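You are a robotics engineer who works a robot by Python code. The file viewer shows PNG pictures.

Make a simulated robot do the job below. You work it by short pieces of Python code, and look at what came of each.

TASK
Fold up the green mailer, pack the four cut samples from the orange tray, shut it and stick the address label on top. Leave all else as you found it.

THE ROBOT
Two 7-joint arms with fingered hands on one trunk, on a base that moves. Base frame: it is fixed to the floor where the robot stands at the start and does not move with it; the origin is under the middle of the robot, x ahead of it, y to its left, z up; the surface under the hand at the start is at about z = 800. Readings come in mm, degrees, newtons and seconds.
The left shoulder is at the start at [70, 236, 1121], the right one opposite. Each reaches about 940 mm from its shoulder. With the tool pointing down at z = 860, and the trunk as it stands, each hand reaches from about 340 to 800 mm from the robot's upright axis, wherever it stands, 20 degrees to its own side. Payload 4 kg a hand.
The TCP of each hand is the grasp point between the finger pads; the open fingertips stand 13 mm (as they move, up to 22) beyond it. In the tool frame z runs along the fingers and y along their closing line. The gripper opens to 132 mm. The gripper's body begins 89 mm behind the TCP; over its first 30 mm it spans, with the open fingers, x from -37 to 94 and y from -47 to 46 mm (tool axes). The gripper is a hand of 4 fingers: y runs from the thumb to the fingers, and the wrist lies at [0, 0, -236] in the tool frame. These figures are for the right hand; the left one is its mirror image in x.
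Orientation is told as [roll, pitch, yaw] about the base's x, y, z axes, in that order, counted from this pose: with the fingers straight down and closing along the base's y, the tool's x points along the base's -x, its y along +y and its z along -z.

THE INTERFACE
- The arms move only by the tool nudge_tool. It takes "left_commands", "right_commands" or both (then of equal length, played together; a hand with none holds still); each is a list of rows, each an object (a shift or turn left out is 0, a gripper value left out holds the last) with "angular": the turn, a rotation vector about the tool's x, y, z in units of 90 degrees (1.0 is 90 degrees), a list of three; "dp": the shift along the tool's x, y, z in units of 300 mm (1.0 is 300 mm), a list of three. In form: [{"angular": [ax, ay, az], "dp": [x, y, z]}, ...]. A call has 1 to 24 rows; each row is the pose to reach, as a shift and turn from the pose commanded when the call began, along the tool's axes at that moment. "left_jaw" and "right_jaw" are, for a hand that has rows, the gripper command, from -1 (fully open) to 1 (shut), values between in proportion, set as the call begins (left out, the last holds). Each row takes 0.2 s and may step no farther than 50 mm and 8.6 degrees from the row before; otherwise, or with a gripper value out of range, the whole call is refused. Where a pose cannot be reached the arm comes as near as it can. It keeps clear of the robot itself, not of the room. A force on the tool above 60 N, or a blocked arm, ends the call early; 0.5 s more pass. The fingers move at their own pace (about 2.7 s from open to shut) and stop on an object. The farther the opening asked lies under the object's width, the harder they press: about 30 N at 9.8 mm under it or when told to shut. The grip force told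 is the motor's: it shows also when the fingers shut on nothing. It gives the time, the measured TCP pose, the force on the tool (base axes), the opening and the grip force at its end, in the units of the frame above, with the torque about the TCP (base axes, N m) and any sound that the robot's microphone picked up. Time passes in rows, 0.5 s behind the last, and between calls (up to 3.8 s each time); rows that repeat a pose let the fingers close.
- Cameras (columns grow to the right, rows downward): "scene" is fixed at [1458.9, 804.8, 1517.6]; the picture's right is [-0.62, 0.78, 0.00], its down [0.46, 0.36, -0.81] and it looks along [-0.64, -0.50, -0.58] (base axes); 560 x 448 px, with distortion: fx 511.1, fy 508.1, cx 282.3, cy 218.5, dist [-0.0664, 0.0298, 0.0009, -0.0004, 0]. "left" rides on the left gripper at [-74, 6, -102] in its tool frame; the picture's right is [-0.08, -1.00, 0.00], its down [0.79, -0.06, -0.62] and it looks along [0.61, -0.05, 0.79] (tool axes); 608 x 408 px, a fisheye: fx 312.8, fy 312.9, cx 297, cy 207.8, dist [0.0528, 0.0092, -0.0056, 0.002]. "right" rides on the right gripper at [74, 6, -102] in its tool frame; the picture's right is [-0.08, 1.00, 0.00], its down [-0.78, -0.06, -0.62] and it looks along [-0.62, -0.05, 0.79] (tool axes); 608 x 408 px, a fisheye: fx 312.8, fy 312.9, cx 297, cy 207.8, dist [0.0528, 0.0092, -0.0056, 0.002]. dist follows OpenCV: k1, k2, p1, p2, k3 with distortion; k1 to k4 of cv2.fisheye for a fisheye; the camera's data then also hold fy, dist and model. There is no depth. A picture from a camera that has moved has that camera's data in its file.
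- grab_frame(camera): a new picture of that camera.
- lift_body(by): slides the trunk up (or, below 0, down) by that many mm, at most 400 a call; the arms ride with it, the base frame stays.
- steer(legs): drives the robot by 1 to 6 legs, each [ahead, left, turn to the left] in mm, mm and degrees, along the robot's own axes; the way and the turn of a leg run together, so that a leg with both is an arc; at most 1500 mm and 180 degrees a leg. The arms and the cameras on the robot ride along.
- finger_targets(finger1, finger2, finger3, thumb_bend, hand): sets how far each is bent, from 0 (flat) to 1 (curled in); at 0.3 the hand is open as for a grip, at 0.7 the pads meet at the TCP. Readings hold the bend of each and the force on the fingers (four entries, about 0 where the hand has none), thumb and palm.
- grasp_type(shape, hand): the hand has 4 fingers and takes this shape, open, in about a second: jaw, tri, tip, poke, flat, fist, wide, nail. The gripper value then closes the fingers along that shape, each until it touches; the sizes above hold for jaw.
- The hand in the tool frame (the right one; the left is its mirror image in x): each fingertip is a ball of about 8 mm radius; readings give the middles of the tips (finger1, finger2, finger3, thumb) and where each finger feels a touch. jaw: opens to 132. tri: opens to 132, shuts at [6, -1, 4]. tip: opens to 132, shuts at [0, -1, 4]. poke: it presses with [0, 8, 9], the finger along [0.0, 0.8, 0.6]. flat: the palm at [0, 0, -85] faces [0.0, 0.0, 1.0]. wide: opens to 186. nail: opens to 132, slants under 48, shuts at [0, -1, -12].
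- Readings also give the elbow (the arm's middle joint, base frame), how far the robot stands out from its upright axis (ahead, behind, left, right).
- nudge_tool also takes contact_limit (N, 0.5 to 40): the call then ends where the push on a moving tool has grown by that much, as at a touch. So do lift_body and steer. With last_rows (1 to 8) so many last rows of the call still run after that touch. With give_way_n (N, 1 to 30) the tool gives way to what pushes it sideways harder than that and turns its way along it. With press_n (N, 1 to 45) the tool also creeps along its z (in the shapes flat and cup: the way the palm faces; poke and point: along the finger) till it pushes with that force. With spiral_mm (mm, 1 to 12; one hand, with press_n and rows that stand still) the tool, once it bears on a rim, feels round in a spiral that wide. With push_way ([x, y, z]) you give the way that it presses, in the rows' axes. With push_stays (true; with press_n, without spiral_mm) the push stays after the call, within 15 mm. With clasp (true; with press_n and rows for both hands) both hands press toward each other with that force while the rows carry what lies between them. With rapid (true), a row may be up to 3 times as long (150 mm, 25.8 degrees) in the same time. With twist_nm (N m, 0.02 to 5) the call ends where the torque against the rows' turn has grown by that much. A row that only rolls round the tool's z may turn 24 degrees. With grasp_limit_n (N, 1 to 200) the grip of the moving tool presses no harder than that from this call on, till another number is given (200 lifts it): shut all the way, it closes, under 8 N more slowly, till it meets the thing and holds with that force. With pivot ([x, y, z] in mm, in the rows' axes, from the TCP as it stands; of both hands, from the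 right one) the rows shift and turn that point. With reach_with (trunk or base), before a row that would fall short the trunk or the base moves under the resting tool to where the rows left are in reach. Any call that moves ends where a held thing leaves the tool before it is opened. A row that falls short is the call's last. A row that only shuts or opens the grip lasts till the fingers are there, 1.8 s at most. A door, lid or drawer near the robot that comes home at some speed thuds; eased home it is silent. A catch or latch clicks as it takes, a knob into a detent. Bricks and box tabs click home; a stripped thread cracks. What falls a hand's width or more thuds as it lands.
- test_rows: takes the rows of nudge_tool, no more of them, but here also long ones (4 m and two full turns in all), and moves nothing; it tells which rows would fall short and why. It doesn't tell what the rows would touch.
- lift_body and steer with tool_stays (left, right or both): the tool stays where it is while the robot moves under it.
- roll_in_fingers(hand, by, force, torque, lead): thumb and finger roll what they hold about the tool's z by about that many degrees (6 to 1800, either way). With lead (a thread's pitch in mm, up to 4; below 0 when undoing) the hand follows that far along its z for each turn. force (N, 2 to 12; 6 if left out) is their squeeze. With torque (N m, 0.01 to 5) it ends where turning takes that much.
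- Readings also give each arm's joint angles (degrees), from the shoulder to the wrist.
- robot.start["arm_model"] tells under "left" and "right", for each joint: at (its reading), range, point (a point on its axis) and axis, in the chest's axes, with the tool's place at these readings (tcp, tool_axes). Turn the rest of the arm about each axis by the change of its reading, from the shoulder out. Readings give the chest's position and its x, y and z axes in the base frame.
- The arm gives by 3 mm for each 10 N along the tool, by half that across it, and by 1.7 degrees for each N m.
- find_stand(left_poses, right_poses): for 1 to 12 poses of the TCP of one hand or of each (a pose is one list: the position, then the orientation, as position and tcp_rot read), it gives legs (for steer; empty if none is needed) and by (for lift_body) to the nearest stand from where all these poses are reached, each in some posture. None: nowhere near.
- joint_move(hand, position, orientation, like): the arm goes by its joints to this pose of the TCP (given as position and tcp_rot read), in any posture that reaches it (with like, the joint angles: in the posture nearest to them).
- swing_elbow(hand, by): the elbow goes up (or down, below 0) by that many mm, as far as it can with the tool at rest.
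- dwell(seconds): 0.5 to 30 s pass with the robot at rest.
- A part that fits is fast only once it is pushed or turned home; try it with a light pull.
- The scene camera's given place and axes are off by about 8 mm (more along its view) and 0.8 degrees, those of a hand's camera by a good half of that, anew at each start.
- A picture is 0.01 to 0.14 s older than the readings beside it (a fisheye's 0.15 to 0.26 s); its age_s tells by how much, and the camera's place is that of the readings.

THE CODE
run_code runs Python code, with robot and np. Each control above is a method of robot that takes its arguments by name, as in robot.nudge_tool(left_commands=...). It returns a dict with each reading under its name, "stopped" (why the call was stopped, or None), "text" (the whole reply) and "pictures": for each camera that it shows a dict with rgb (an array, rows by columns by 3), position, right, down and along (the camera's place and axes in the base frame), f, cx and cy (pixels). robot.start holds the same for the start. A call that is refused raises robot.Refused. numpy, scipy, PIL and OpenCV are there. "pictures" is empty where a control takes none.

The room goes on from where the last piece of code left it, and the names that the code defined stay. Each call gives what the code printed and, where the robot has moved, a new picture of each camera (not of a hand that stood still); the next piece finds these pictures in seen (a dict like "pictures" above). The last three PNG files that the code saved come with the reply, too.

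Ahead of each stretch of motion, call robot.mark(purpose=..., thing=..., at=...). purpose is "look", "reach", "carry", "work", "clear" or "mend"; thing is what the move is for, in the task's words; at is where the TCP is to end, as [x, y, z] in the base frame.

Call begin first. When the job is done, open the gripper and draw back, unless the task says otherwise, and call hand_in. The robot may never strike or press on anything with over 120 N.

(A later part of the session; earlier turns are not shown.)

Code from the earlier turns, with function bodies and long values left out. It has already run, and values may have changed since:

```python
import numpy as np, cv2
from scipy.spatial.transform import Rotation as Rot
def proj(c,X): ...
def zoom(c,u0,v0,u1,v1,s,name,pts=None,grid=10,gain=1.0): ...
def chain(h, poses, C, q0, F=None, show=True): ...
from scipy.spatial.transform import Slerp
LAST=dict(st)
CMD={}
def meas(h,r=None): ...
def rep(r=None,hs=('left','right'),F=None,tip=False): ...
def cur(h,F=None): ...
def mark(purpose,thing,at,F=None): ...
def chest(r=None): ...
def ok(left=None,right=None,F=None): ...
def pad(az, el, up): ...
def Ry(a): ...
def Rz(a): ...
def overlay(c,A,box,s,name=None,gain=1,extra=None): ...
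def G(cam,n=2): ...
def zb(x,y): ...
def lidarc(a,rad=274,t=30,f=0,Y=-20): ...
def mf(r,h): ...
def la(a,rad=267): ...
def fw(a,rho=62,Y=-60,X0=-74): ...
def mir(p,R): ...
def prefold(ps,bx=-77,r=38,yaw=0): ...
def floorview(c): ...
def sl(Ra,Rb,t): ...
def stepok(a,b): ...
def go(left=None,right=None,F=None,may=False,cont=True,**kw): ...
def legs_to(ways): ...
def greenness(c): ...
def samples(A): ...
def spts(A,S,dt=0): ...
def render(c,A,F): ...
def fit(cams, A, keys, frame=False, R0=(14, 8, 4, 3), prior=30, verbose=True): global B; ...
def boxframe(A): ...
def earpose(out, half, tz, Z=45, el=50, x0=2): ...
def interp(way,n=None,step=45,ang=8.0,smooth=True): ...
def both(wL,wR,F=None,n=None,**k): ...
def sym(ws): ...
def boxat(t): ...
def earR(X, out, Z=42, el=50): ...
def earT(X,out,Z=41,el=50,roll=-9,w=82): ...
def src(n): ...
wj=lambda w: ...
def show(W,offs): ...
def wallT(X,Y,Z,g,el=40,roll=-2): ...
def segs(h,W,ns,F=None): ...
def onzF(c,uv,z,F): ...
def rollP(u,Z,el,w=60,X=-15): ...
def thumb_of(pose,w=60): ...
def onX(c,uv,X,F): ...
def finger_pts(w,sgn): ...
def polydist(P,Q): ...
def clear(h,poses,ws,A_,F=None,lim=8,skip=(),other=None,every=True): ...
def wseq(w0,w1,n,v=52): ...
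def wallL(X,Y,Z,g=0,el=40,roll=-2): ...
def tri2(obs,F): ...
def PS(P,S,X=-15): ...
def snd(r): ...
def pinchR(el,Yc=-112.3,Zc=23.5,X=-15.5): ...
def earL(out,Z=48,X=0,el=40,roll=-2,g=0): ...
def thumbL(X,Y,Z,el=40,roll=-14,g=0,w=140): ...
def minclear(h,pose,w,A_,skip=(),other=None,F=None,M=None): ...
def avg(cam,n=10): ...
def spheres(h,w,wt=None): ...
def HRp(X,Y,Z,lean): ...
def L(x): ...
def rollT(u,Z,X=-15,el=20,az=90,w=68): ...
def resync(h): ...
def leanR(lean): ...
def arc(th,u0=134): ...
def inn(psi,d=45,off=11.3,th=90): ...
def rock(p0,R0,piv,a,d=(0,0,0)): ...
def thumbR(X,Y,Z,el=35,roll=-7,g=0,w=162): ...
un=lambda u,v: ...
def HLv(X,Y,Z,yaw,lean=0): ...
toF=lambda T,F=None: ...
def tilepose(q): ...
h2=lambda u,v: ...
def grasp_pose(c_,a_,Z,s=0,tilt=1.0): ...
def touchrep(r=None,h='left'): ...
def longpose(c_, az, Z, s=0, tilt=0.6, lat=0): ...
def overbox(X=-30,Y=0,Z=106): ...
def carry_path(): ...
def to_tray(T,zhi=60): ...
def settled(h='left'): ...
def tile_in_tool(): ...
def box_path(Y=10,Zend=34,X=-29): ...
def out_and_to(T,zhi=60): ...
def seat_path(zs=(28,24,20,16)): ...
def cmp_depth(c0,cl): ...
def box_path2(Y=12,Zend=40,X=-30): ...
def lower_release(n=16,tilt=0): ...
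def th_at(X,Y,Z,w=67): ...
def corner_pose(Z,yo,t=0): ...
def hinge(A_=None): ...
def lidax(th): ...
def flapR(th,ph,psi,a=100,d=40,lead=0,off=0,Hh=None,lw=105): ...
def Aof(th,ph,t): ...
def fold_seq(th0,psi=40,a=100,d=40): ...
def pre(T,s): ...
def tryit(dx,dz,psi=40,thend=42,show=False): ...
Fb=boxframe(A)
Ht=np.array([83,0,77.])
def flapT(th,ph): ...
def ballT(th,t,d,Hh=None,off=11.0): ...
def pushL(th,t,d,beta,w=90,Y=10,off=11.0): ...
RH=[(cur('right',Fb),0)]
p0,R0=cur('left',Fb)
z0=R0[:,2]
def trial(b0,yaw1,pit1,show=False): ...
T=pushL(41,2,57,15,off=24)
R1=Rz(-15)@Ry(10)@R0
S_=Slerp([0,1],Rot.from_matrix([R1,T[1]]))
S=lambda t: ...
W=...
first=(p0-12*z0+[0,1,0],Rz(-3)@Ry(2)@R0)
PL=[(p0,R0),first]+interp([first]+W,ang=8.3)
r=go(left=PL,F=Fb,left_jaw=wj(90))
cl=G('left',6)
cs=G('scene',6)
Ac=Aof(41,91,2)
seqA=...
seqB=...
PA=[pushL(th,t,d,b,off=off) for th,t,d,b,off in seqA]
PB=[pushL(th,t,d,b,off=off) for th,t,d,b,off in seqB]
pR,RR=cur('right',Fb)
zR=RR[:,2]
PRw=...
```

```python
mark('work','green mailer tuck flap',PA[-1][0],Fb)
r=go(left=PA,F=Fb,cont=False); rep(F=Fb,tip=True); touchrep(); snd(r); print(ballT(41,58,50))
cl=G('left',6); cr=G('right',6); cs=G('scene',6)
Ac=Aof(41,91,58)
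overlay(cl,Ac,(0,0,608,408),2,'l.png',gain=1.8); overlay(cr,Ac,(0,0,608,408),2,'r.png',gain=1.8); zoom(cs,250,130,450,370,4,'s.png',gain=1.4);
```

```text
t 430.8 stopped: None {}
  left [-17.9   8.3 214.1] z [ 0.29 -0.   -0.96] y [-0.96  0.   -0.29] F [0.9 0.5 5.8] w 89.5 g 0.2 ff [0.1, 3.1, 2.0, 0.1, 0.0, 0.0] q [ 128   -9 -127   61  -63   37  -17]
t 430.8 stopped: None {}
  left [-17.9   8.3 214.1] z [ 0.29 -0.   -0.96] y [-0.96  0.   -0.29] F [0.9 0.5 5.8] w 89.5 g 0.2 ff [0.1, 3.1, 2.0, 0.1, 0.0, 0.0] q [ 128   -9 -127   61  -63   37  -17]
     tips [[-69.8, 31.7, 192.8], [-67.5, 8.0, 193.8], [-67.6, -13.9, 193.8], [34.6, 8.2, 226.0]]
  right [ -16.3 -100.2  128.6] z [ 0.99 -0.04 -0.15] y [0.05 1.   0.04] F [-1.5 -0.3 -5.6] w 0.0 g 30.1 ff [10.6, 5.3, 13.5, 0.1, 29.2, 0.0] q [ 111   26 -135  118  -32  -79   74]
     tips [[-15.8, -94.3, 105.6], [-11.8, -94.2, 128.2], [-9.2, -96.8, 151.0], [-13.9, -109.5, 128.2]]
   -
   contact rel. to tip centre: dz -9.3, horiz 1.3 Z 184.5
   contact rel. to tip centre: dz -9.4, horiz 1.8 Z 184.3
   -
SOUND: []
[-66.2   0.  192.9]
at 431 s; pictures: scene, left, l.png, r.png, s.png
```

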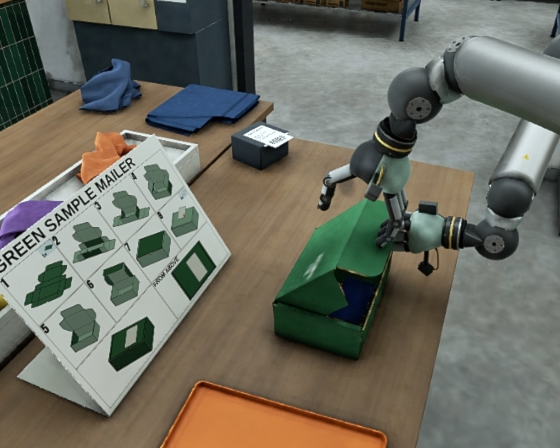

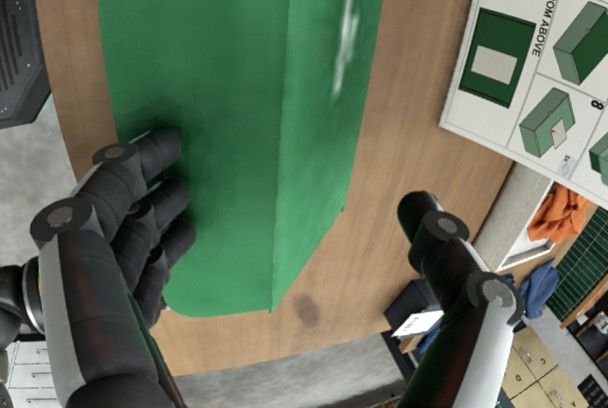

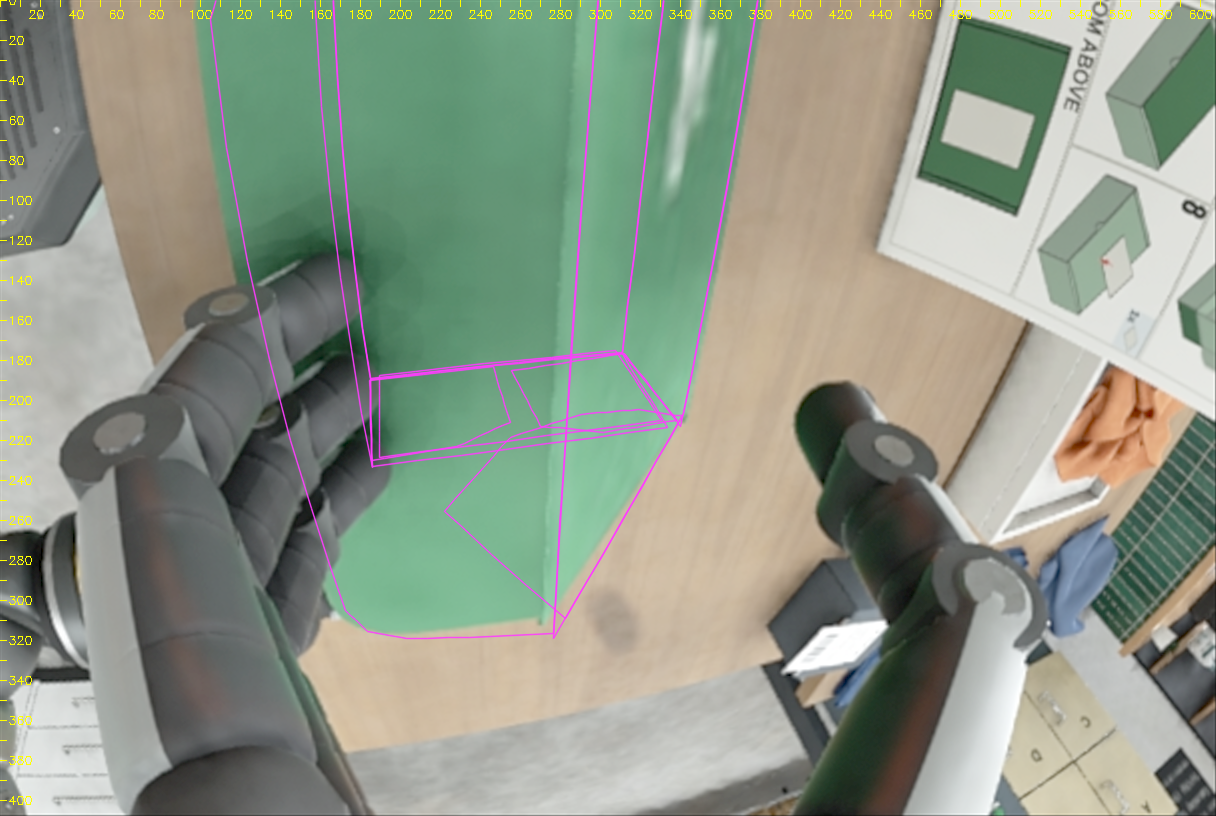

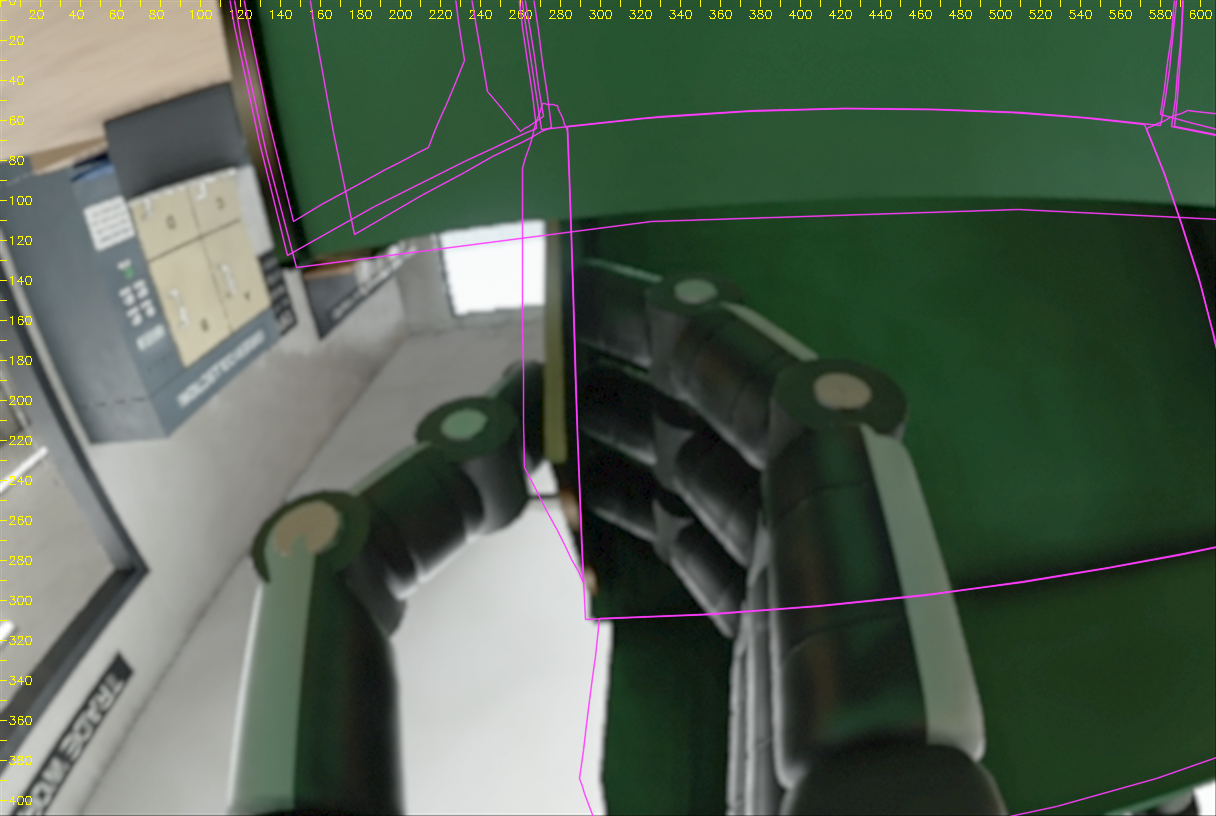

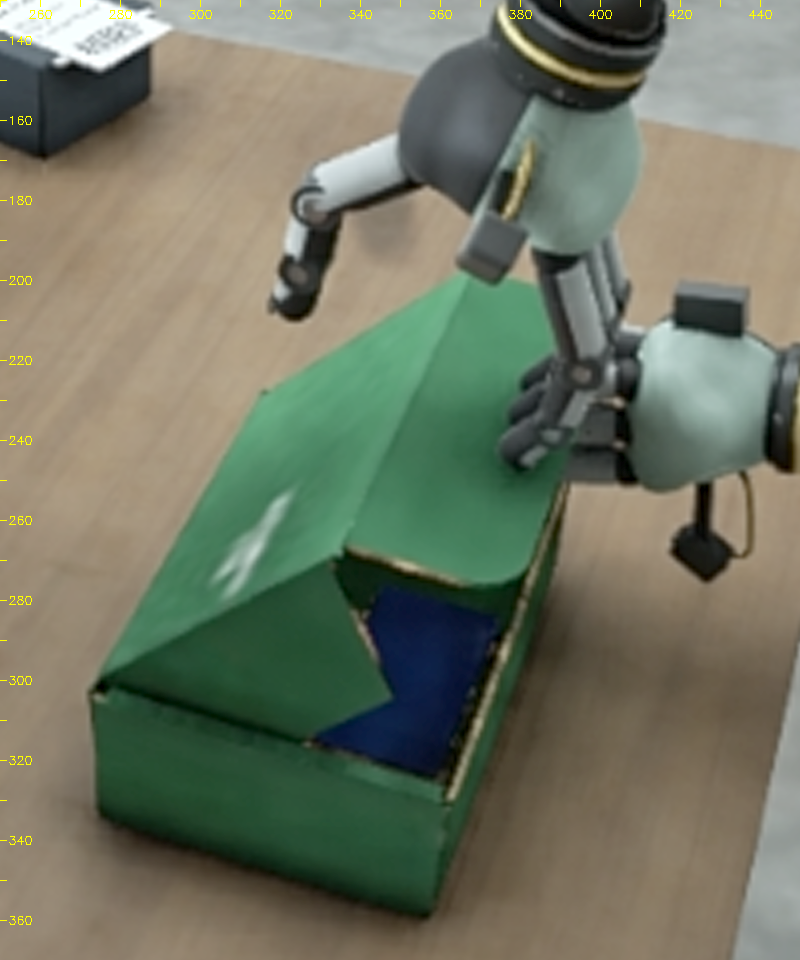

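```python
LIDL=151
PA2=[pushL(42.5,57,54,14,w=104),pushL(42.5,59.5,56,12,w=118)]
mark('work','green mailer tuck flap',PA2[-1][0],Fb)
print([p[0].round(1) for p in PA2],cur('left',Fb)[0])
r=go(left=PA2,F=Fb,left_jaw=wj(118),cont=False); rep(F=Fb,tip=True); touchrep(); print(ballT(42.5,59.5,56))
pR,RR=cur('right',Fb); zR=RR[:,2]; pm=Fb.l(meas('right')[0]); print(pR,pm)
PRw=[(pR+[0,0,-2.5],RR),(pR+[-12,0,-3],RR)]+interp([(pR+[-12,0,-3],RR),(pR+[-56,-6,-2],Rz(12)@RR),(np.array([-112,-140,127.]),Rz(25)@Ry(8)@RR),(np.array([-105,-225,150.]),Rz(25)@Ry(22)@RR)],ang=8); print(len(PRw),ok(right=PRw,F=Fb))
clear('right',PRw,[min(40,14*(i+1)) for i in range(len(PRw))],Aof(42.5,91,59),lim=10,other=[(PA2[-1],118)],every=False)
```

```text
[array([-17.1,  10. , 209.6]), array([-11.6,  10. , 206.3])] [-17.   10.  213.1]
t 431.7 stopped: None {}
  left [-12.8   9.2 205.6] z [ 0.2   0.   -0.98] y [-0.98  0.   -0.2 ] F [-0.5 -0.5  4. ] w 118.0 g 0.1 ff [1.3, 1.2, 1.2, 0.0, 0.0, 0.0] q [ 125  -14 -133   51  -64   48  -23]
t 431.7 stopped: None {}
  left [-12.8   9.2 205.6] z [ 0.2   0.   -0.98] y [-0.98  0.   -0.2 ] F [-0.5 -0.5  4. ] w 118.0 g 0.1 ff [1.3, 1.2, 1.2, 0.0, 0.0, 0.0] q [ 125  -14 -133   51  -64   48  -23]
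     tips [[-83.6, 32.1, 187.0], [-83.3, 9.4, 186.7], [-81.8, -13.9, 187.6], [53.3, 9.3, 214.9]]
  right [ -13.7 -100.9  128.4] z [ 0.99 -0.05 -0.15] y [0.05 1.   0.04] F [-0.3 -0.1 -5. ] w 0.0 g 29.2 ff [11.0, 4.9, 13.0, 0.0, 29.2, 0.1] q [ 111   26 -135  118  -32  -79   73]
     tips [[-13.2, -95.1, 105.4], [-8.6, -95.3, 128.0], [-6.6, -97.5, 150.8], [-11.4, -110.2, 128.0]]
   contact rel. to tip centre: dz -7.5, horiz 0.8 Z 179.5
   contact rel. to tip centre: dz -6.3, horiz 0.9 Z 180.4
   contact rel. to tip centre: dz -7.2, horiz 0.4 Z 180.4
   -
[-76.1   0.  187.4]
[ -13.4 -100.5  127.8] [ -13.7 -100.9  128.4]
8 True
0 [ -13 -101  125] w14 lid:f3.0 7; tuck:f3.11 0; dR:th.0 2
1 [ -25 -101  125] w28 tuck:f3.10 2; dR:th.0 9
2 [ -53 -103  125] w40 tuck:f3.6 8
at 432 s; pictures: scene, left
```

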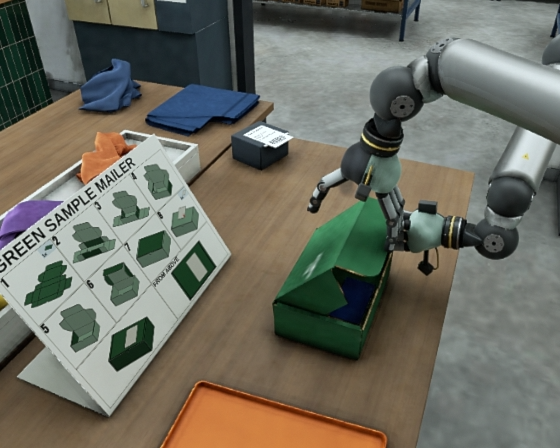

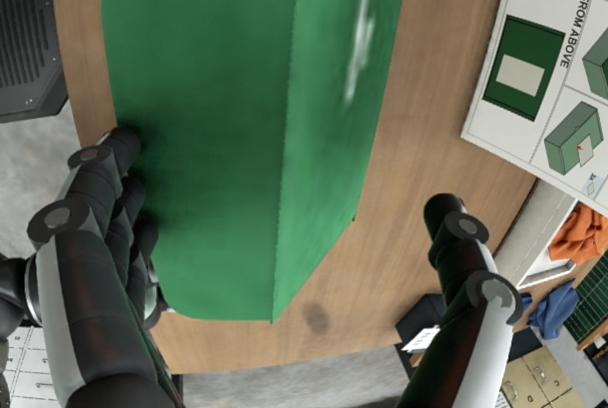

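```python
pL,RL=cur('left',Fb)
PLh=[(pL+[2,0,0],RL),(pL+[4,0,-0.3],RL)]
mark('clear','green mailer dust flap',PRw[-1][0],Fb)
r=go(left=PLh,right=PRw,F=Fb,right_jaw=wj(40)); rep(F=Fb,tip=True); touchrep(); snd(r)
cl=G('left',6); cr=G('right',6); cs=G('scene',6)
A_=fit([cl,cr],Aof(43,90,58),['lid','tuck'],R0=(14,8,4)); print(A_['lid']+A_['Bk']-90)
overlay(cl,A_,(0,0,608,408),2,'l.png',gain=1.8); overlay(cr,A_,(0,0,608,408),2,'r.png',gain=1.8); zoom(cs,250,130,450,370,4,'s.png',gain=1.4);
```

```text
t 437.4 stopped: None {}
  left [ -9.    8.7 204.5] z [ 0.2   0.   -0.98] y [-0.98  0.   -0.2 ] F [-2.1 -0.1  2.4] w 117.1 g 0.1 ff [0.4, 1.5, 2.1, 0.0, 0.1, 0.1] q [ 125  -14 -134   49  -64   49  -23]
  right [-106.2 -224.9  150.2] z [ 0.79  0.32 -0.52] y [-0.36  0.93  0.02] F [-0.6 -0.4  0.2] w 40.8 g 0.0 ff [0.0, 0.0, 0.0, 0.0, 0.0, 0.0] q [ 101   83 -104  131  -31  -21   14]
t 437.4 stopped: None {}
  left [ -9.    8.7 204.5] z [ 0.2   0.   -0.98] y [-0.98  0.   -0.2 ] F [-2.1 -0.1  2.4] w 117.1 g 0.1 ff [0.4, 1.5, 2.1, 0.0, 0.1, 0.1] q [ 125  -14 -134   49  -64   49  -23]
     tips [[-73.9, 31.9, 186.5], [-74.2, 9.5, 185.9], [-73.4, -14.8, 186.2], [59.1, 8.5, 214.8]]
  right [-106.2 -224.9  150.2] z [ 0.79  0.32 -0.52] y [-0.36  0.93  0.02] F [-0.6 -0.4  0.2] w 40.8 g 0.0 ff [0.0, 0.0, 0.0, 0.0, 0.0, 0.0] q [ 101   83 -104  131  -31  -21   14]
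     tips [[-124.2, -201.5, 128.6], [-112.3, -197.1, 148.3], [-100.6, -193.4, 168.1], [-92.9, -251.8, 148.0]]
   contact rel. to tip centre: dz -7.8, horiz 1.9 Z 178.8
   contact rel. to tip centre: dz -7.0, horiz 2.9 Z 178.9
   contact rel. to tip centre: dz -7.7, horiz 0.9 Z 178.5
   -
SOUND: []
{'lid': 43.7, 'tuck': 69.8} n [45, 89] rms 2.37 
38.43923435220614
at 437 s; pictures: scene, right, left, l.png, r.png, s.png
```

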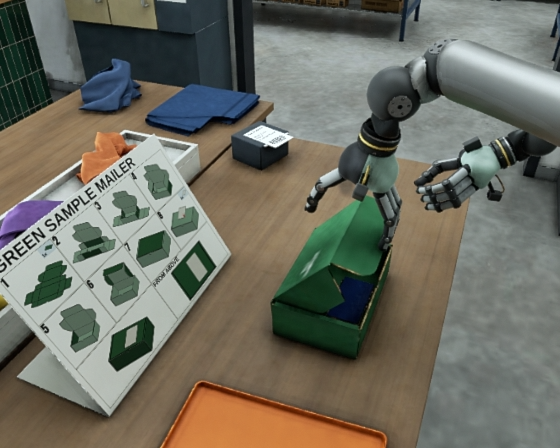

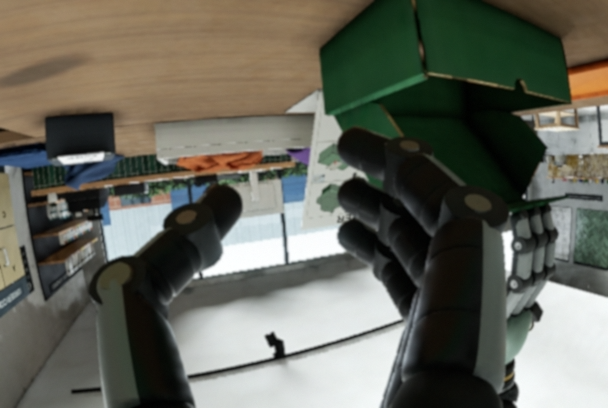

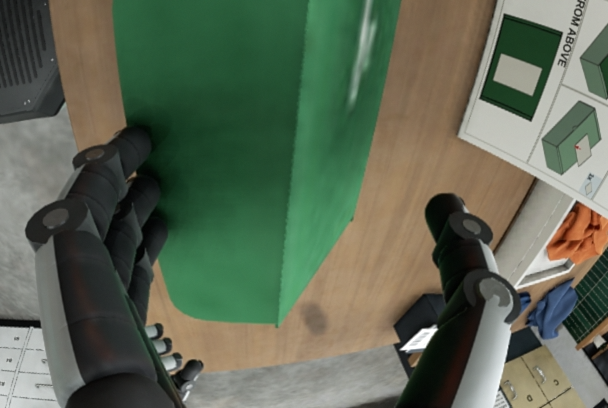

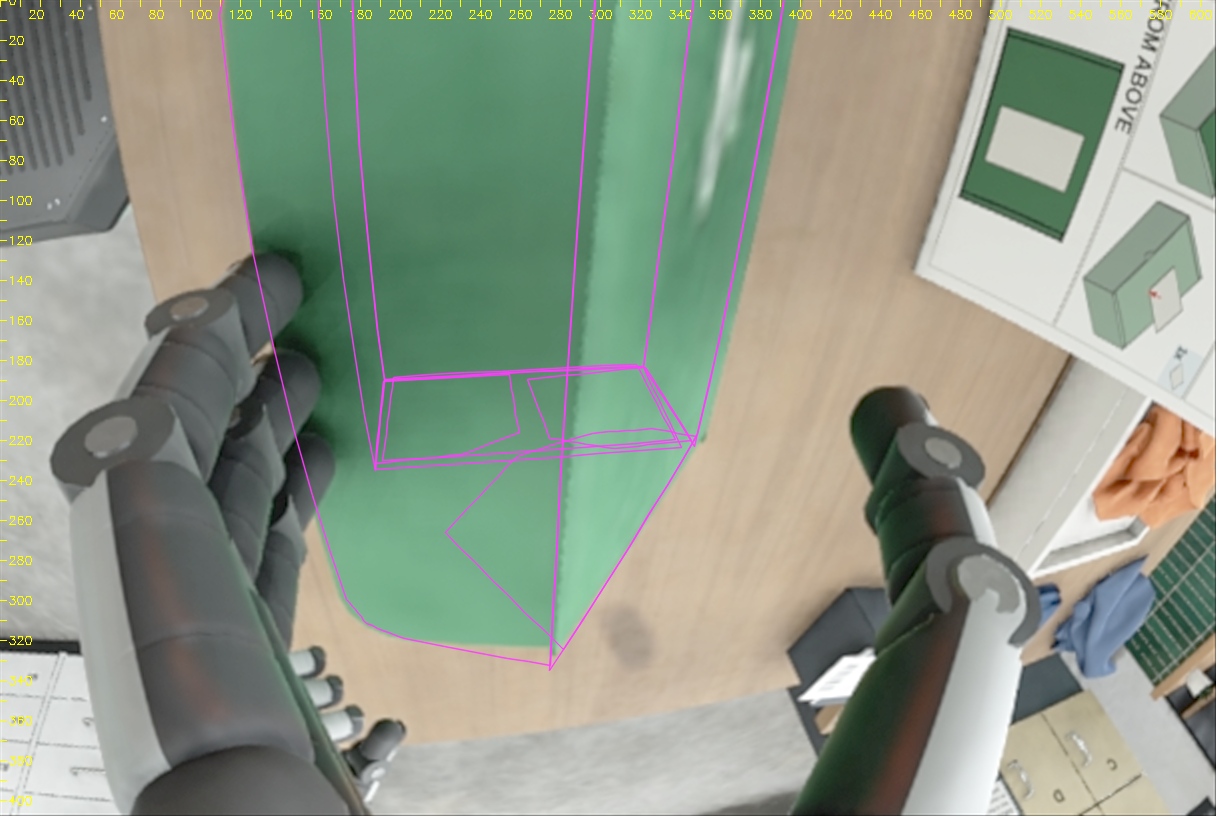

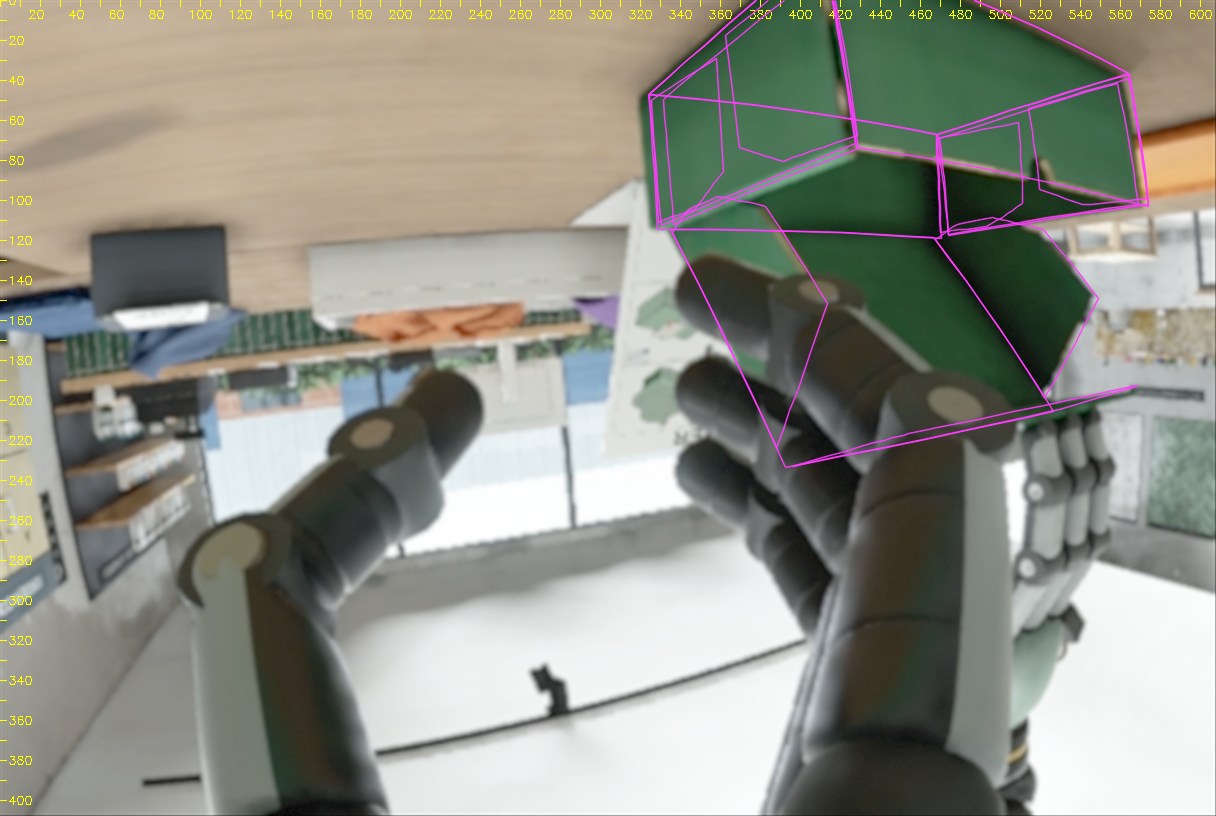

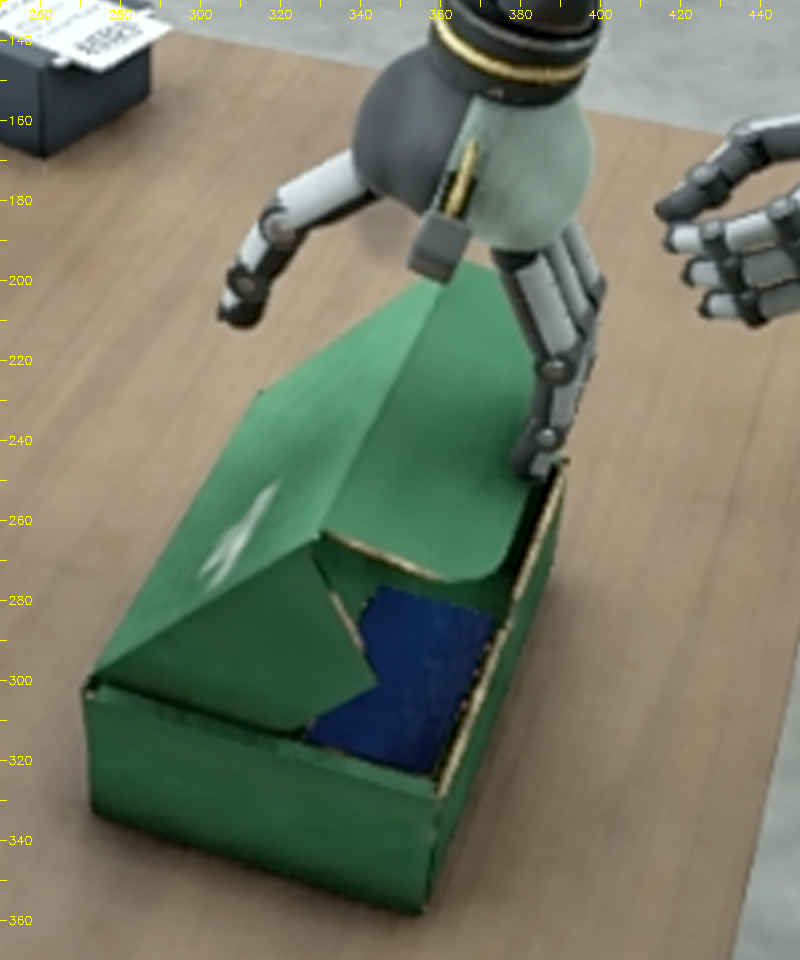

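```python
cl=G('left',10); cr=G('right',10)
A=fit([cl,cr],dict(A_,dL=90,dR=90),['x','y','yaw','lid','tuck'],R0=(10,6,4,3)); Fb=boxframe(A); print(A['lid']+A['Bk']-90)
CMD['right']=(settled('right'),meas('right')[1]); rep(F=Fb,tip=True)
overlay(cl,A,(60,0,420,340),3,'l.png',gain=1.8); overlay(cr,A,(300,0,608,260),3.5,'r.png',gain=1.8)
def lidpress(R,th,a,Y,w=0,pen=0.0):
    # TCP pose with the nearest fingertip sphere touching the lid's outer face at (a,Y)
    ea,en=lidax(th); S,N=spheres('right',w); Q=S[:,:3]@R.T; tip=[i for i,n in enumerate(N) if n.endswith('.0')]
    h=[(Q[i]@en+S[i,3]) for i in tip]; i=tip[int(np.argmax(h))]
    c=Ht+a*ea+[0,Y,0]-(3+S[i,3]-pen)*en
    return (c-Q[i],R),N[i]
Rc_=cur('right',Fb)[1]; res=[]
for az in (45,60,75,90):
  for el in (25,35,45):
    for roll in (-60,-40,-20,0,20):
        R=pad(az,el,1)@Rz(roll); mm={}; nn=[]
        for th,t,b in ((40,68,12),(55,95,28),(68,107,40)):
            T,n=lidpress(R,th,55,-70); nn.append(n)
            m=minclear('right',T,0,Aof(th,90,t),other=(pushL(th,t,56,b,w=118),118))
            for k,v in m.items(): mm[k]=min(mm.get(k,99),v)
        if mm['lid']>0 and min(v for k,v in mm.items() if k!='lid')>5:
            res.append((round(np.degrees(Rot.from_matrix(Rc_.T@R).magnitude())),az,el,roll,nn,{k:round(v) for k,v in mm.items() if v<20}))
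res.sort(key=lambda x:x[0])
for x in res[:20]: print(x)
```

```text
{'x': 77.1, 'y': 223.4, 'yaw': 5.8, 'lid': 46.1, 'tuck': 64.0} n [92, 104] rms 1.10 
40.78274750481296
t 437.4 stopped: None {}
  left [-14.7  10.6 204.5] z [ 0.2   0.   -0.98] y [-0.98 -0.01 -0.2 ] F [-2.1 -0.1  2.4] w 117.1 g 0.1 ff [0.4, 1.5, 2.1, 0.0, 0.1, 0.1] q [ 125  -14 -134   49  -64   49  -23]
     tips [[-79.7, 33.3, 186.5], [-79.8, 10.9, 185.9], [-78.8, -13.4, 186.2], [53.5, 11.0, 214.8]]
  right [-109.7 -223.8  150.2] z [ 0.79  0.33 -0.52] y [-0.37  0.93  0.02] F [-0.6 -0.5  0.2] w 40.8 g 0.0 ff [0.0, 0.0, 0.0, 0.0, 0.0, 0.0] q [ 101   83 -104  131  -31  -21   14]
     tips [[-128.0, -200.6, 128.6], [-116.2, -196.1, 148.3], [-104.5, -192.3, 168.1], [-96.3, -250.6, 148.0]]
(27, 45, 45, -60, ['f1.0', 'f1.0', 'f1.0'], {'lid': 0, 'tuck': 6, 'dR': 8})
(33, 60, 45, -60, ['f1.0', 'f1.0', 'f1.0'], {'lid': 0, 'tuck': 14, 'dR': 9})
(40, 60, 45, -40, ['f1.0', 'f1.0', 'f1.0'], {'lid': 1, 'dR': 12})
(42, 60, 35, -40, ['f1.0', 'f1.0', 'f1.0'], {'lid': 1, 'tuck': 17, 'dR': 6, 'iR': 20})
(43, 75, 45, -60, ['f1.0', 'f1.0', 'f1.0'], {'lid': 1, 'dR': 11})
(45, 75, 45, -40, ['f1.0', 'f1.0', 'f1.0'], {'lid': 1, 'dR': 16})
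(47, 75, 35, -40, ['f1.0', 'f1.0', 'f1.0'], {'lid': 1, 'dR': 12})
(53, 90, 45, -40, ['f1.0', 'f1.0', 'f1.0'], {'lid': 1})
(56, 90, 35, -40, ['f1.0', 'f1.0', 'f1.0'], {'wB': 19, 'lid': 1, 'dR': 15})
(56, 90, 45, -60, ['f1.0', 'f1.0', 'f1.0'], {'lid': 1, 'dR': 12})
(57, 90, 35, -60, ['f1.0', 'f1.0', 'f1.0'], {'lid': 1, 'dR': 5})
(58, 90, 45, -20, ['f1.0', 'f1.0', 'f1.0'], {'wB': 16, 'eBR': 19, 'lid': 1, 'dR': 7, 'sR': 17, 'iR': 15})
(60, 90, 25, -40, ['f1.0', 'f1.0', 'f1.0'], {'wB': 15, 'lid': 1, 'dR': 10, 'sR': 18, 'iR': 19})
(68, 90, 45, 0, ['f1.0', 'th.0', 'th.0'], {'lid': 1, 'dR': 5})
at 437 s; pictures: l.png, r.png
```

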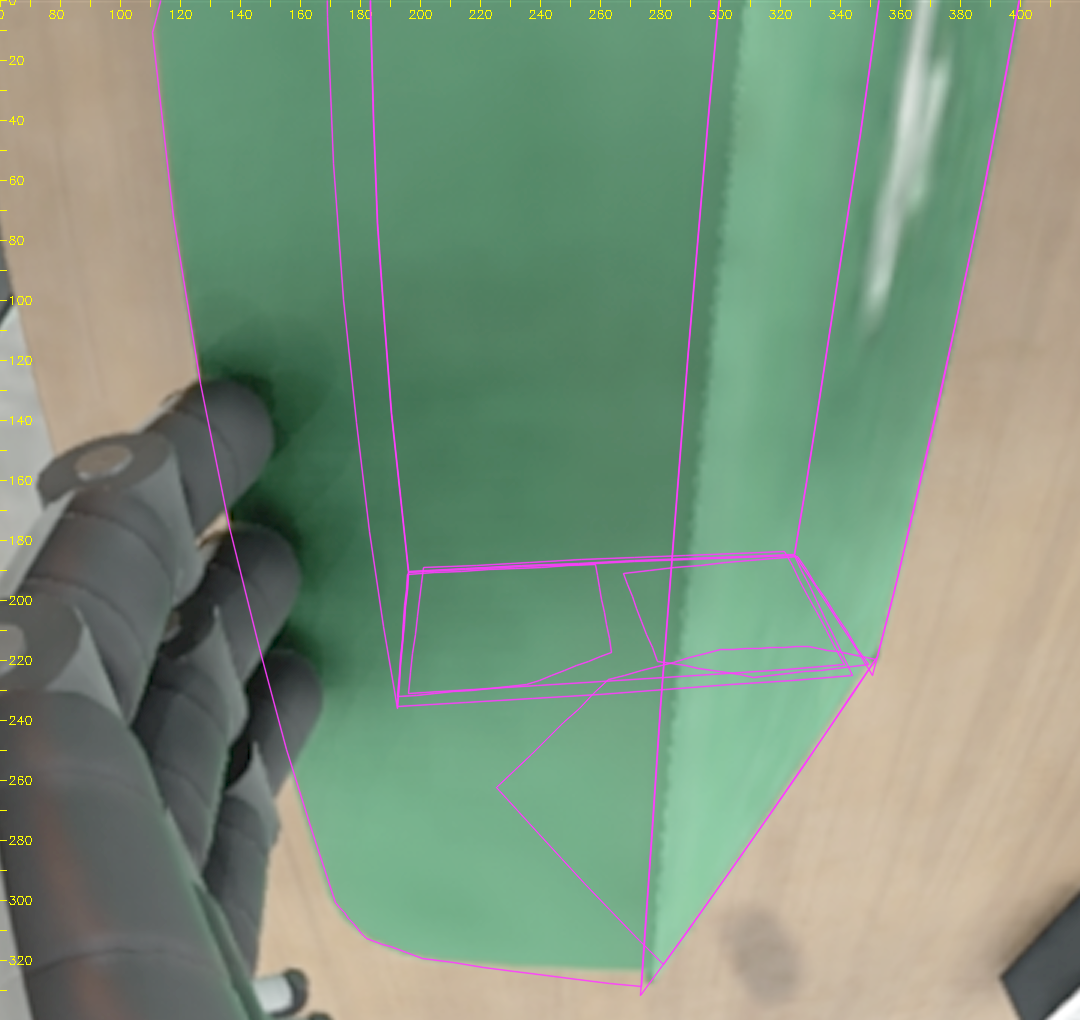

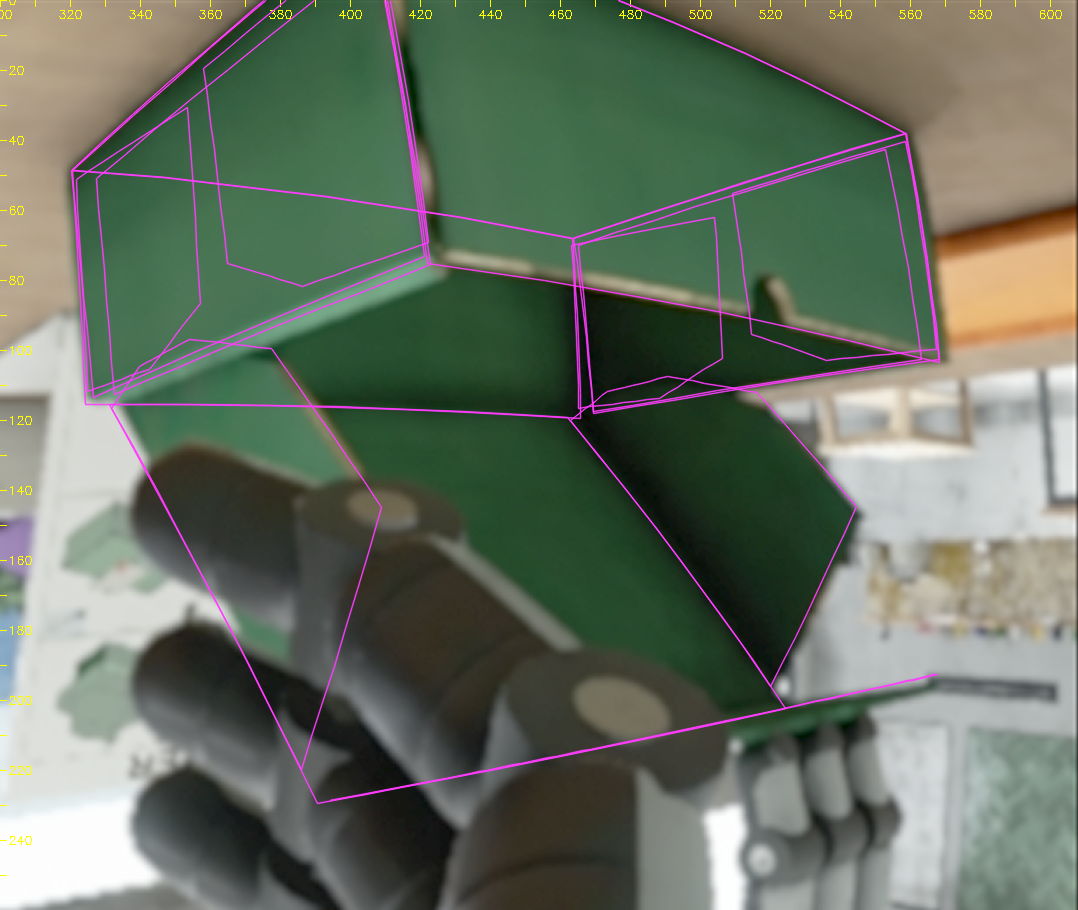

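```python
import inspect
cs=G('scene'); cl=G('left'); cr=G('right')
rep(F=Fb,tip=True)
uv=proj(cs,Fb.w(np.array([0,0,100.]))); print(uv)
u,v=int(uv[0]),int(uv[1])
overlay(cs,A,(u-110,v-100,u+110,v+70),5,'a.png',gain=1.3)
overlay(cl,A,(0,0,608,408),2,'b.png',gain=1.3)
overlay(cr,A,(0,0,608,408),2,'c.png',gain=1.3)
```

```text
t 437.4 stopped: None {}
  left [-14.7  10.6 204.5] z [ 0.2   0.   -0.98] y [-0.98 -0.01 -0.2 ] F [-2.1 -0.1  2.4] w 117.1 g 0.1 ff [0.4, 1.5, 2.1, 0.0, 0.1, 0.1] q [ 125  -14 -134   49  -64   49  -23]
     tips [[-79.7, 33.3, 186.5], [-79.8, 10.9, 185.9], [-78.8, -13.4, 186.2], [53.5, 11.0, 214.8]]
  right [-109.7 -223.8  150.2] z [ 0.79  0.33 -0.52] y [-0.37  0.93  0.02] F [-0.6 -0.5  0.2] w 40.8 g 0.0 ff [0.0, 0.0, 0.0, 0.0, 0.0, 0.0] q [ 101   83 -104  131  -31  -21   14]
     tips [[-128.0, -200.6, 128.6], [-116.2, -196.1, 148.3], [-104.5, -192.3, 168.1], [-96.3, -250.6, 148.0]]
[332.8 258.1]
at 437 s; pictures: a.png, b.png, c.png
```

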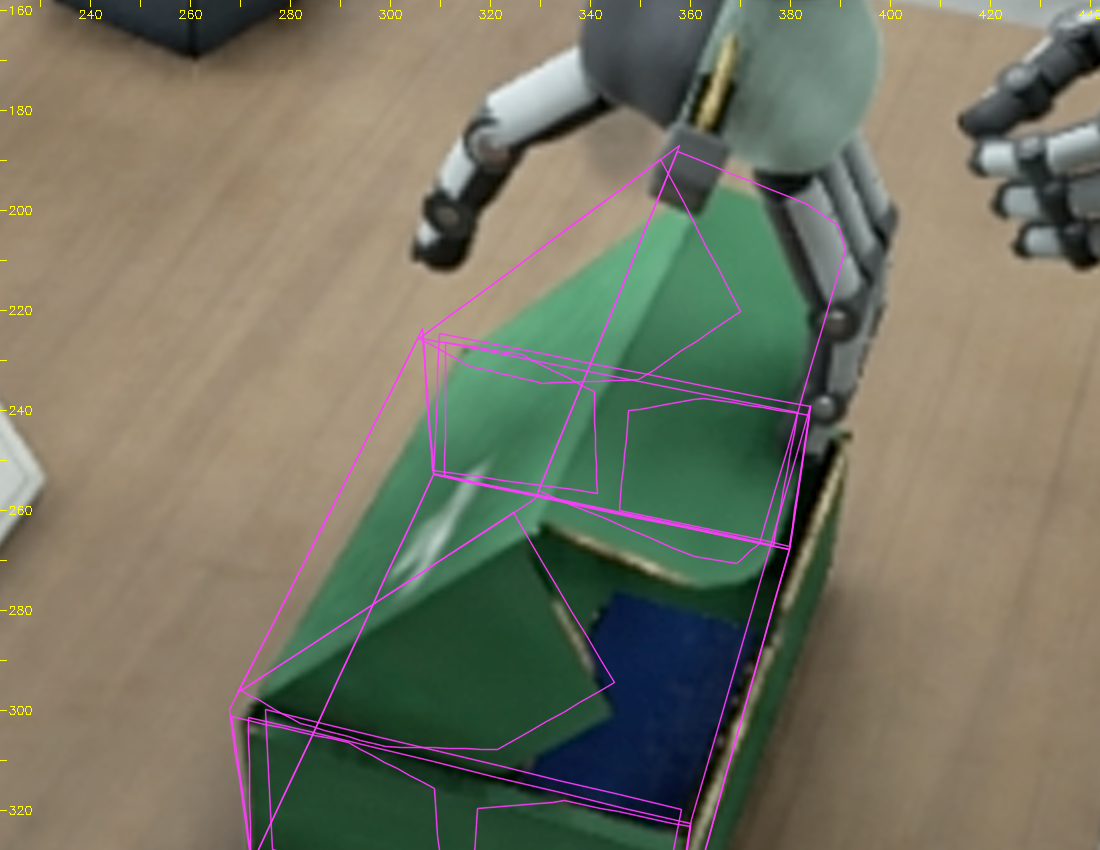

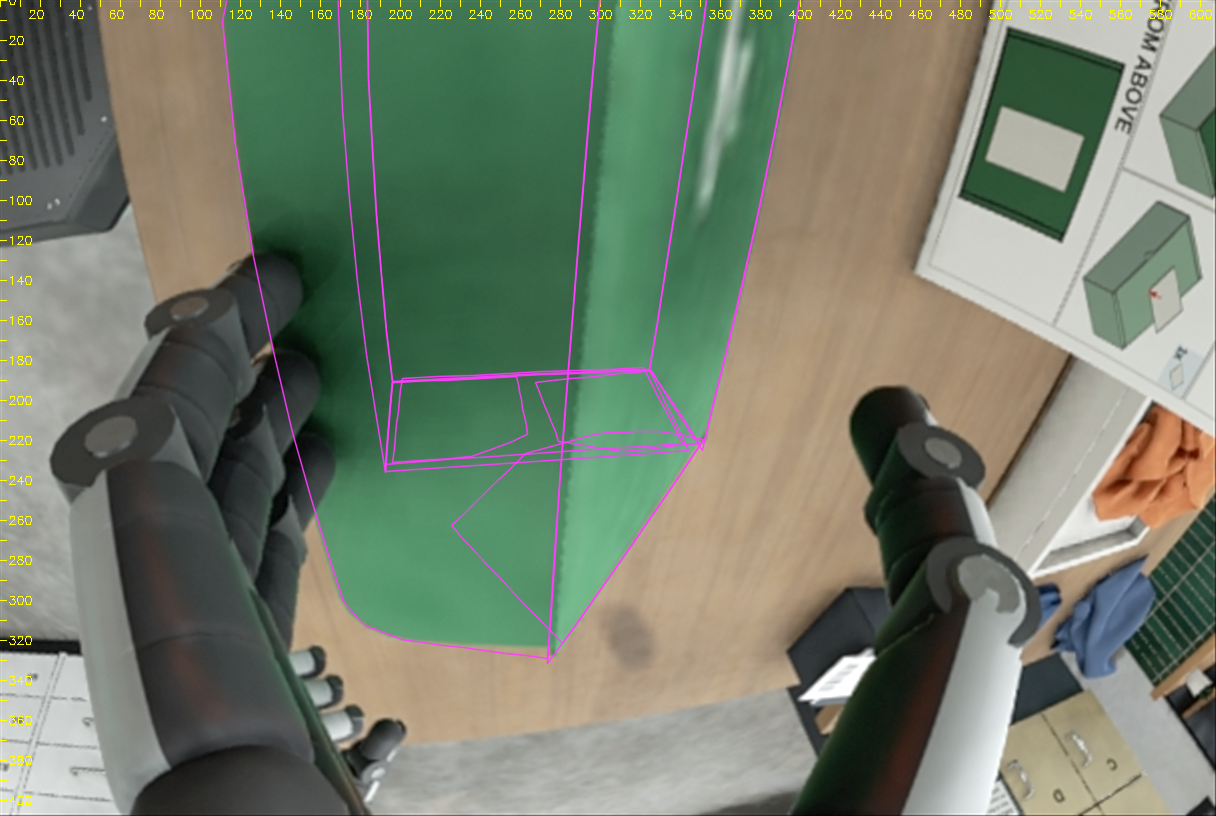

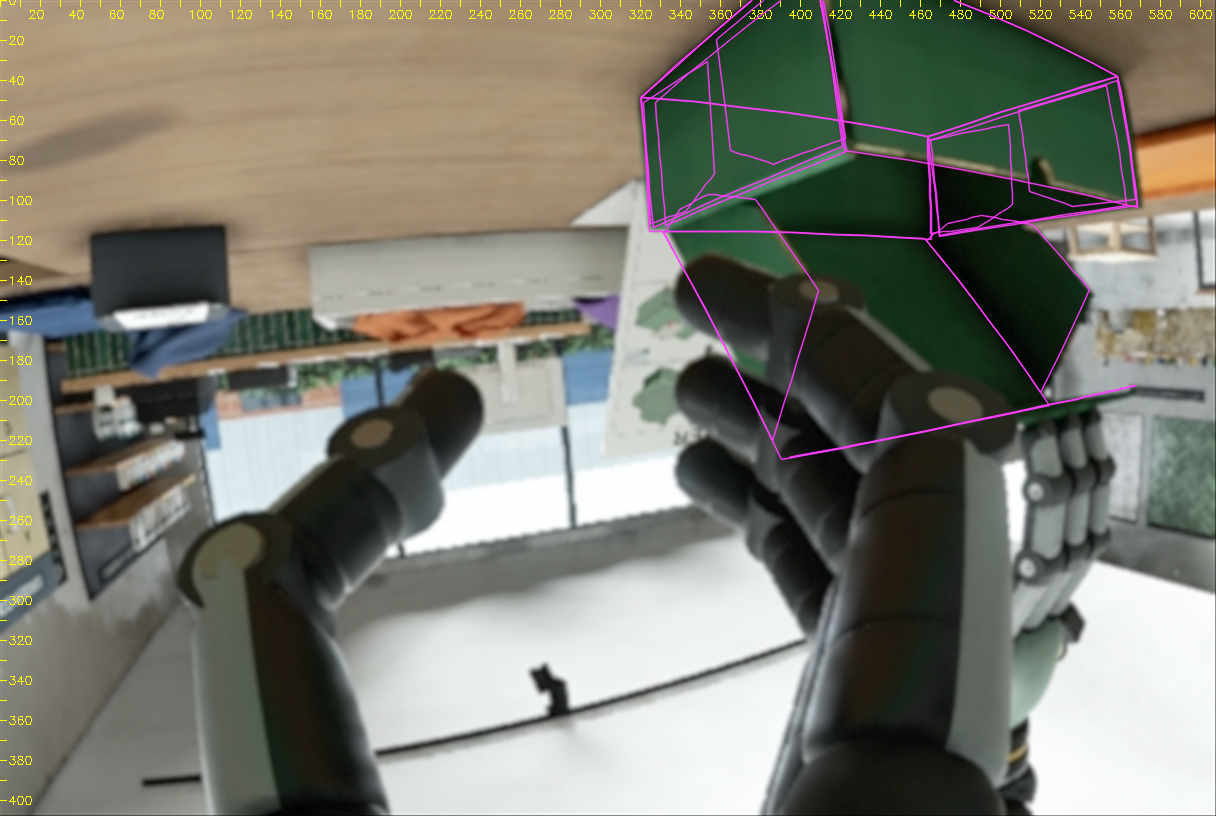

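```python
C=chest(); q0=np.array(LAST['right_joint angles'],float)
seq=[(41,64,61,12),(42,72,60,18),(44,82,58,24),(48,94,55,32),(53,103,52,39),(58,107,50,43),(63,107,48,43),(68,107,45,43)]
print(Ht,LIDL)
for (az,el,rz) in [(60,45,-40),(75,45,-40),(60,45,-20),(60,55,-40),(50,50,-40),(75,55,-40),(45,50,-60)]:
    R=pad(az,el,1)@Rz(rz)
    print('==',az,el,rz, 'z',R[:,2].round(2),'y',R[:,1].round(2))
    Ps=[]
    for th,t,d,be in [seq[0],seq[3],seq[-1]]:
        T,n=lidpress(R,th,58,-70); Lp=pushL(th,t,d,be,w=118)
        mc=minclear('right',T,0,Aof(th,90,t),other=(Lp,118))
        print('  ',th,n,T[0].round(),{k:round(v) for k,v in mc.items() if v<25})
        Ps.append(T)
    p0,R0=cur('right',Fb)
    W=interp([(p0,R0),(Ps[0][0]+[20,-120,45],R),Ps[0]],n=6,step=400,ang=90)
    q,out=chain('right',W+Ps,C,q0,Fb,show=False); print('   err',np.round(out).tolist(),q.round())
```

```text
[83.  0. 77.] 151
== 60 45 -40 z [ 0.3  0.6 -0.7] y [-0.3  0.8  0.5]
   41 f1.0 [ 75. -82. 136.] {'lid': 1, 'tuck': 22, 'dR': 19}
   48 f1.0 [ 69. -82. 132.] {'lid': 1, 'tuck': 23, 'dR': 19}
   68 f1.0 [ 55. -82. 117.] {'lid': 1, 'dR': 12}
   err [[0.0, 0.0], [0.0, 0.0], [0.0, 0.0], [0.0, 0.0], [0.0, 0.0], [0.0, 0.0], [0.0, 0.0], [0.0, 0.0], [0.0, 0.0]] [ 93.  36. -94.  68. -48.  22.  31.]
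== 75 45 -40 z [ 0.2  0.7 -0.7] y [-0.5  0.7  0.5]
   41 f1.0 [ 77. -75. 136.] {'lid': 1, 'dR': 21}
   48 f1.0 [ 71. -75. 132.] {'lid': 1}
   68 f1.0 [ 57. -75. 117.] {'lid': 1, 'dR': 16}
   err [[0.0, 0.0], [0.0, 0.0], [0.0, 0.0], [0.0, 0.0], [0.0, 0.0], [0.0, 0.0], [0.0, 0.0], [0.0, 0.0], [0.0, 0.0]] [ 93.   6. -85.   4. -82.  39. -24.]
== 60 45 -20 z [ 0.3  0.6 -0.7] y [0.  0.8 0.7]
   41 f1.0 [ 73. -87. 130.] {'lid': 1, 'tuck': 7, 'dR': 8}
   48 f1.0 [ 67. -87. 126.] {'lid': 1, 'tuck': 13, 'dR': 6}
   68 th.0 [ 32. -63. 120.] {'lid': 0, 'dR': 3}
   err [[0.0, 0.0], [0.0, 0.0], [0.0, 0.0], [0.0, 0.0], [0.0, 0.0], [0.0, 0.0], [0.0, 0.0], [0.0, 0.0], [0.0, 0.0]] [ 91.  38. -88.  75. -50.  16.  53.]
== 60 55 -40 z [ 0.3  0.5 -0.8] y [-0.2  0.9  0.4]
   41 f1.0 [ 76. -80. 136.] {'lid': 1, 'tuck': 15, 'dR': 19}
   48 f1.0 [ 70. -80. 132.] {'lid': 1, 'tuck': 17, 'dR': 20}
   68 f1.0 [ 56. -80. 117.] {'lid': 1, 'dR': 14}
   err [[0.0, 0.0], [0.0, 0.0], [0.0, 0.0], [0.0, 0.0], [0.0, 0.0], [0.0, 0.0], [0.0, 0.0], [0.0, 0.0], [0.0, 0.0]] [ 93.  27. -84.  56. -67.  16.  22.]
== 50 50 -40 z [ 0.4  0.5 -0.8] y [-0.1  0.9  0.5]
   41 f1.0 [ 73. -85. 136.] {'lid': 1, 'tuck': 3, 'dR': 17}
   48 f1.0 [ 67. -85. 132.] {'lid': 1, 'tuck': 11, 'dR': 16}
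   68 f1.0 [ 53. -85. 117.] {'lid': 1, 'tuck': 23, 'dR': 10}
   err [[0.0, 0.0], [0.0, 0.0], [0.0, 0.0], [0.0, 0.0], [0.0, 0.0], [0.0, 0.0], [0.0, 0.0], [0.0, 0.0], [0.0, 0.0]] [ 97.  36. -96.  74. -50.  13.  44.]
== 75 55 -40 z [ 0.1  0.6 -0.8] y [-0.5  0.8  0.4]
   41 f1.0 [ 78. -74. 136.] {'lid': 1}
   48 f1.0 [ 72. -74. 132.] {'lid': 1}
   68 f1.0 [ 58. -74. 117.] {'lid': 1, 'dR': 20}
   err [[0.0, 0.0], [0.0, 0.0], [0.0, 0.0], [0.0, 0.0], [0.0, 0.0], [0.0, 0.0], [0.0, 0.0], [0.0, 0.0], [0.0, 0.0]] [  96.    1. -110.    5.  -78.   53.  -12.]
== 45 50 -60 z [ 0.5  0.5 -0.8] y [-0.3  0.9  0.3]
   41 f1.0 [ 74. -79. 141.] {'lid': 1, 'tuck': 11, 'dR': 17}
   48 f1.0 [ 68. -79. 137.] {'lid': 1, 'tuck': 15, 'dR': 19}
   68 f1.0 [ 54. -79. 122.] {'lid': 1, 'tuck': 23, 'dR': 21}
   err [[0.0, 0.0], [0.0, 0.0], [0.0, 0.0], [0.0, 0.0], [0.0, 0.0], [0.0, 0.0], [0.0, 0.0], [0.0, 0.0], [0.0, 0.0]] [ 99.  36. -99.  77. -48.   9.  32.]
at 437 s; pictures: none, as the robot has not moved
```

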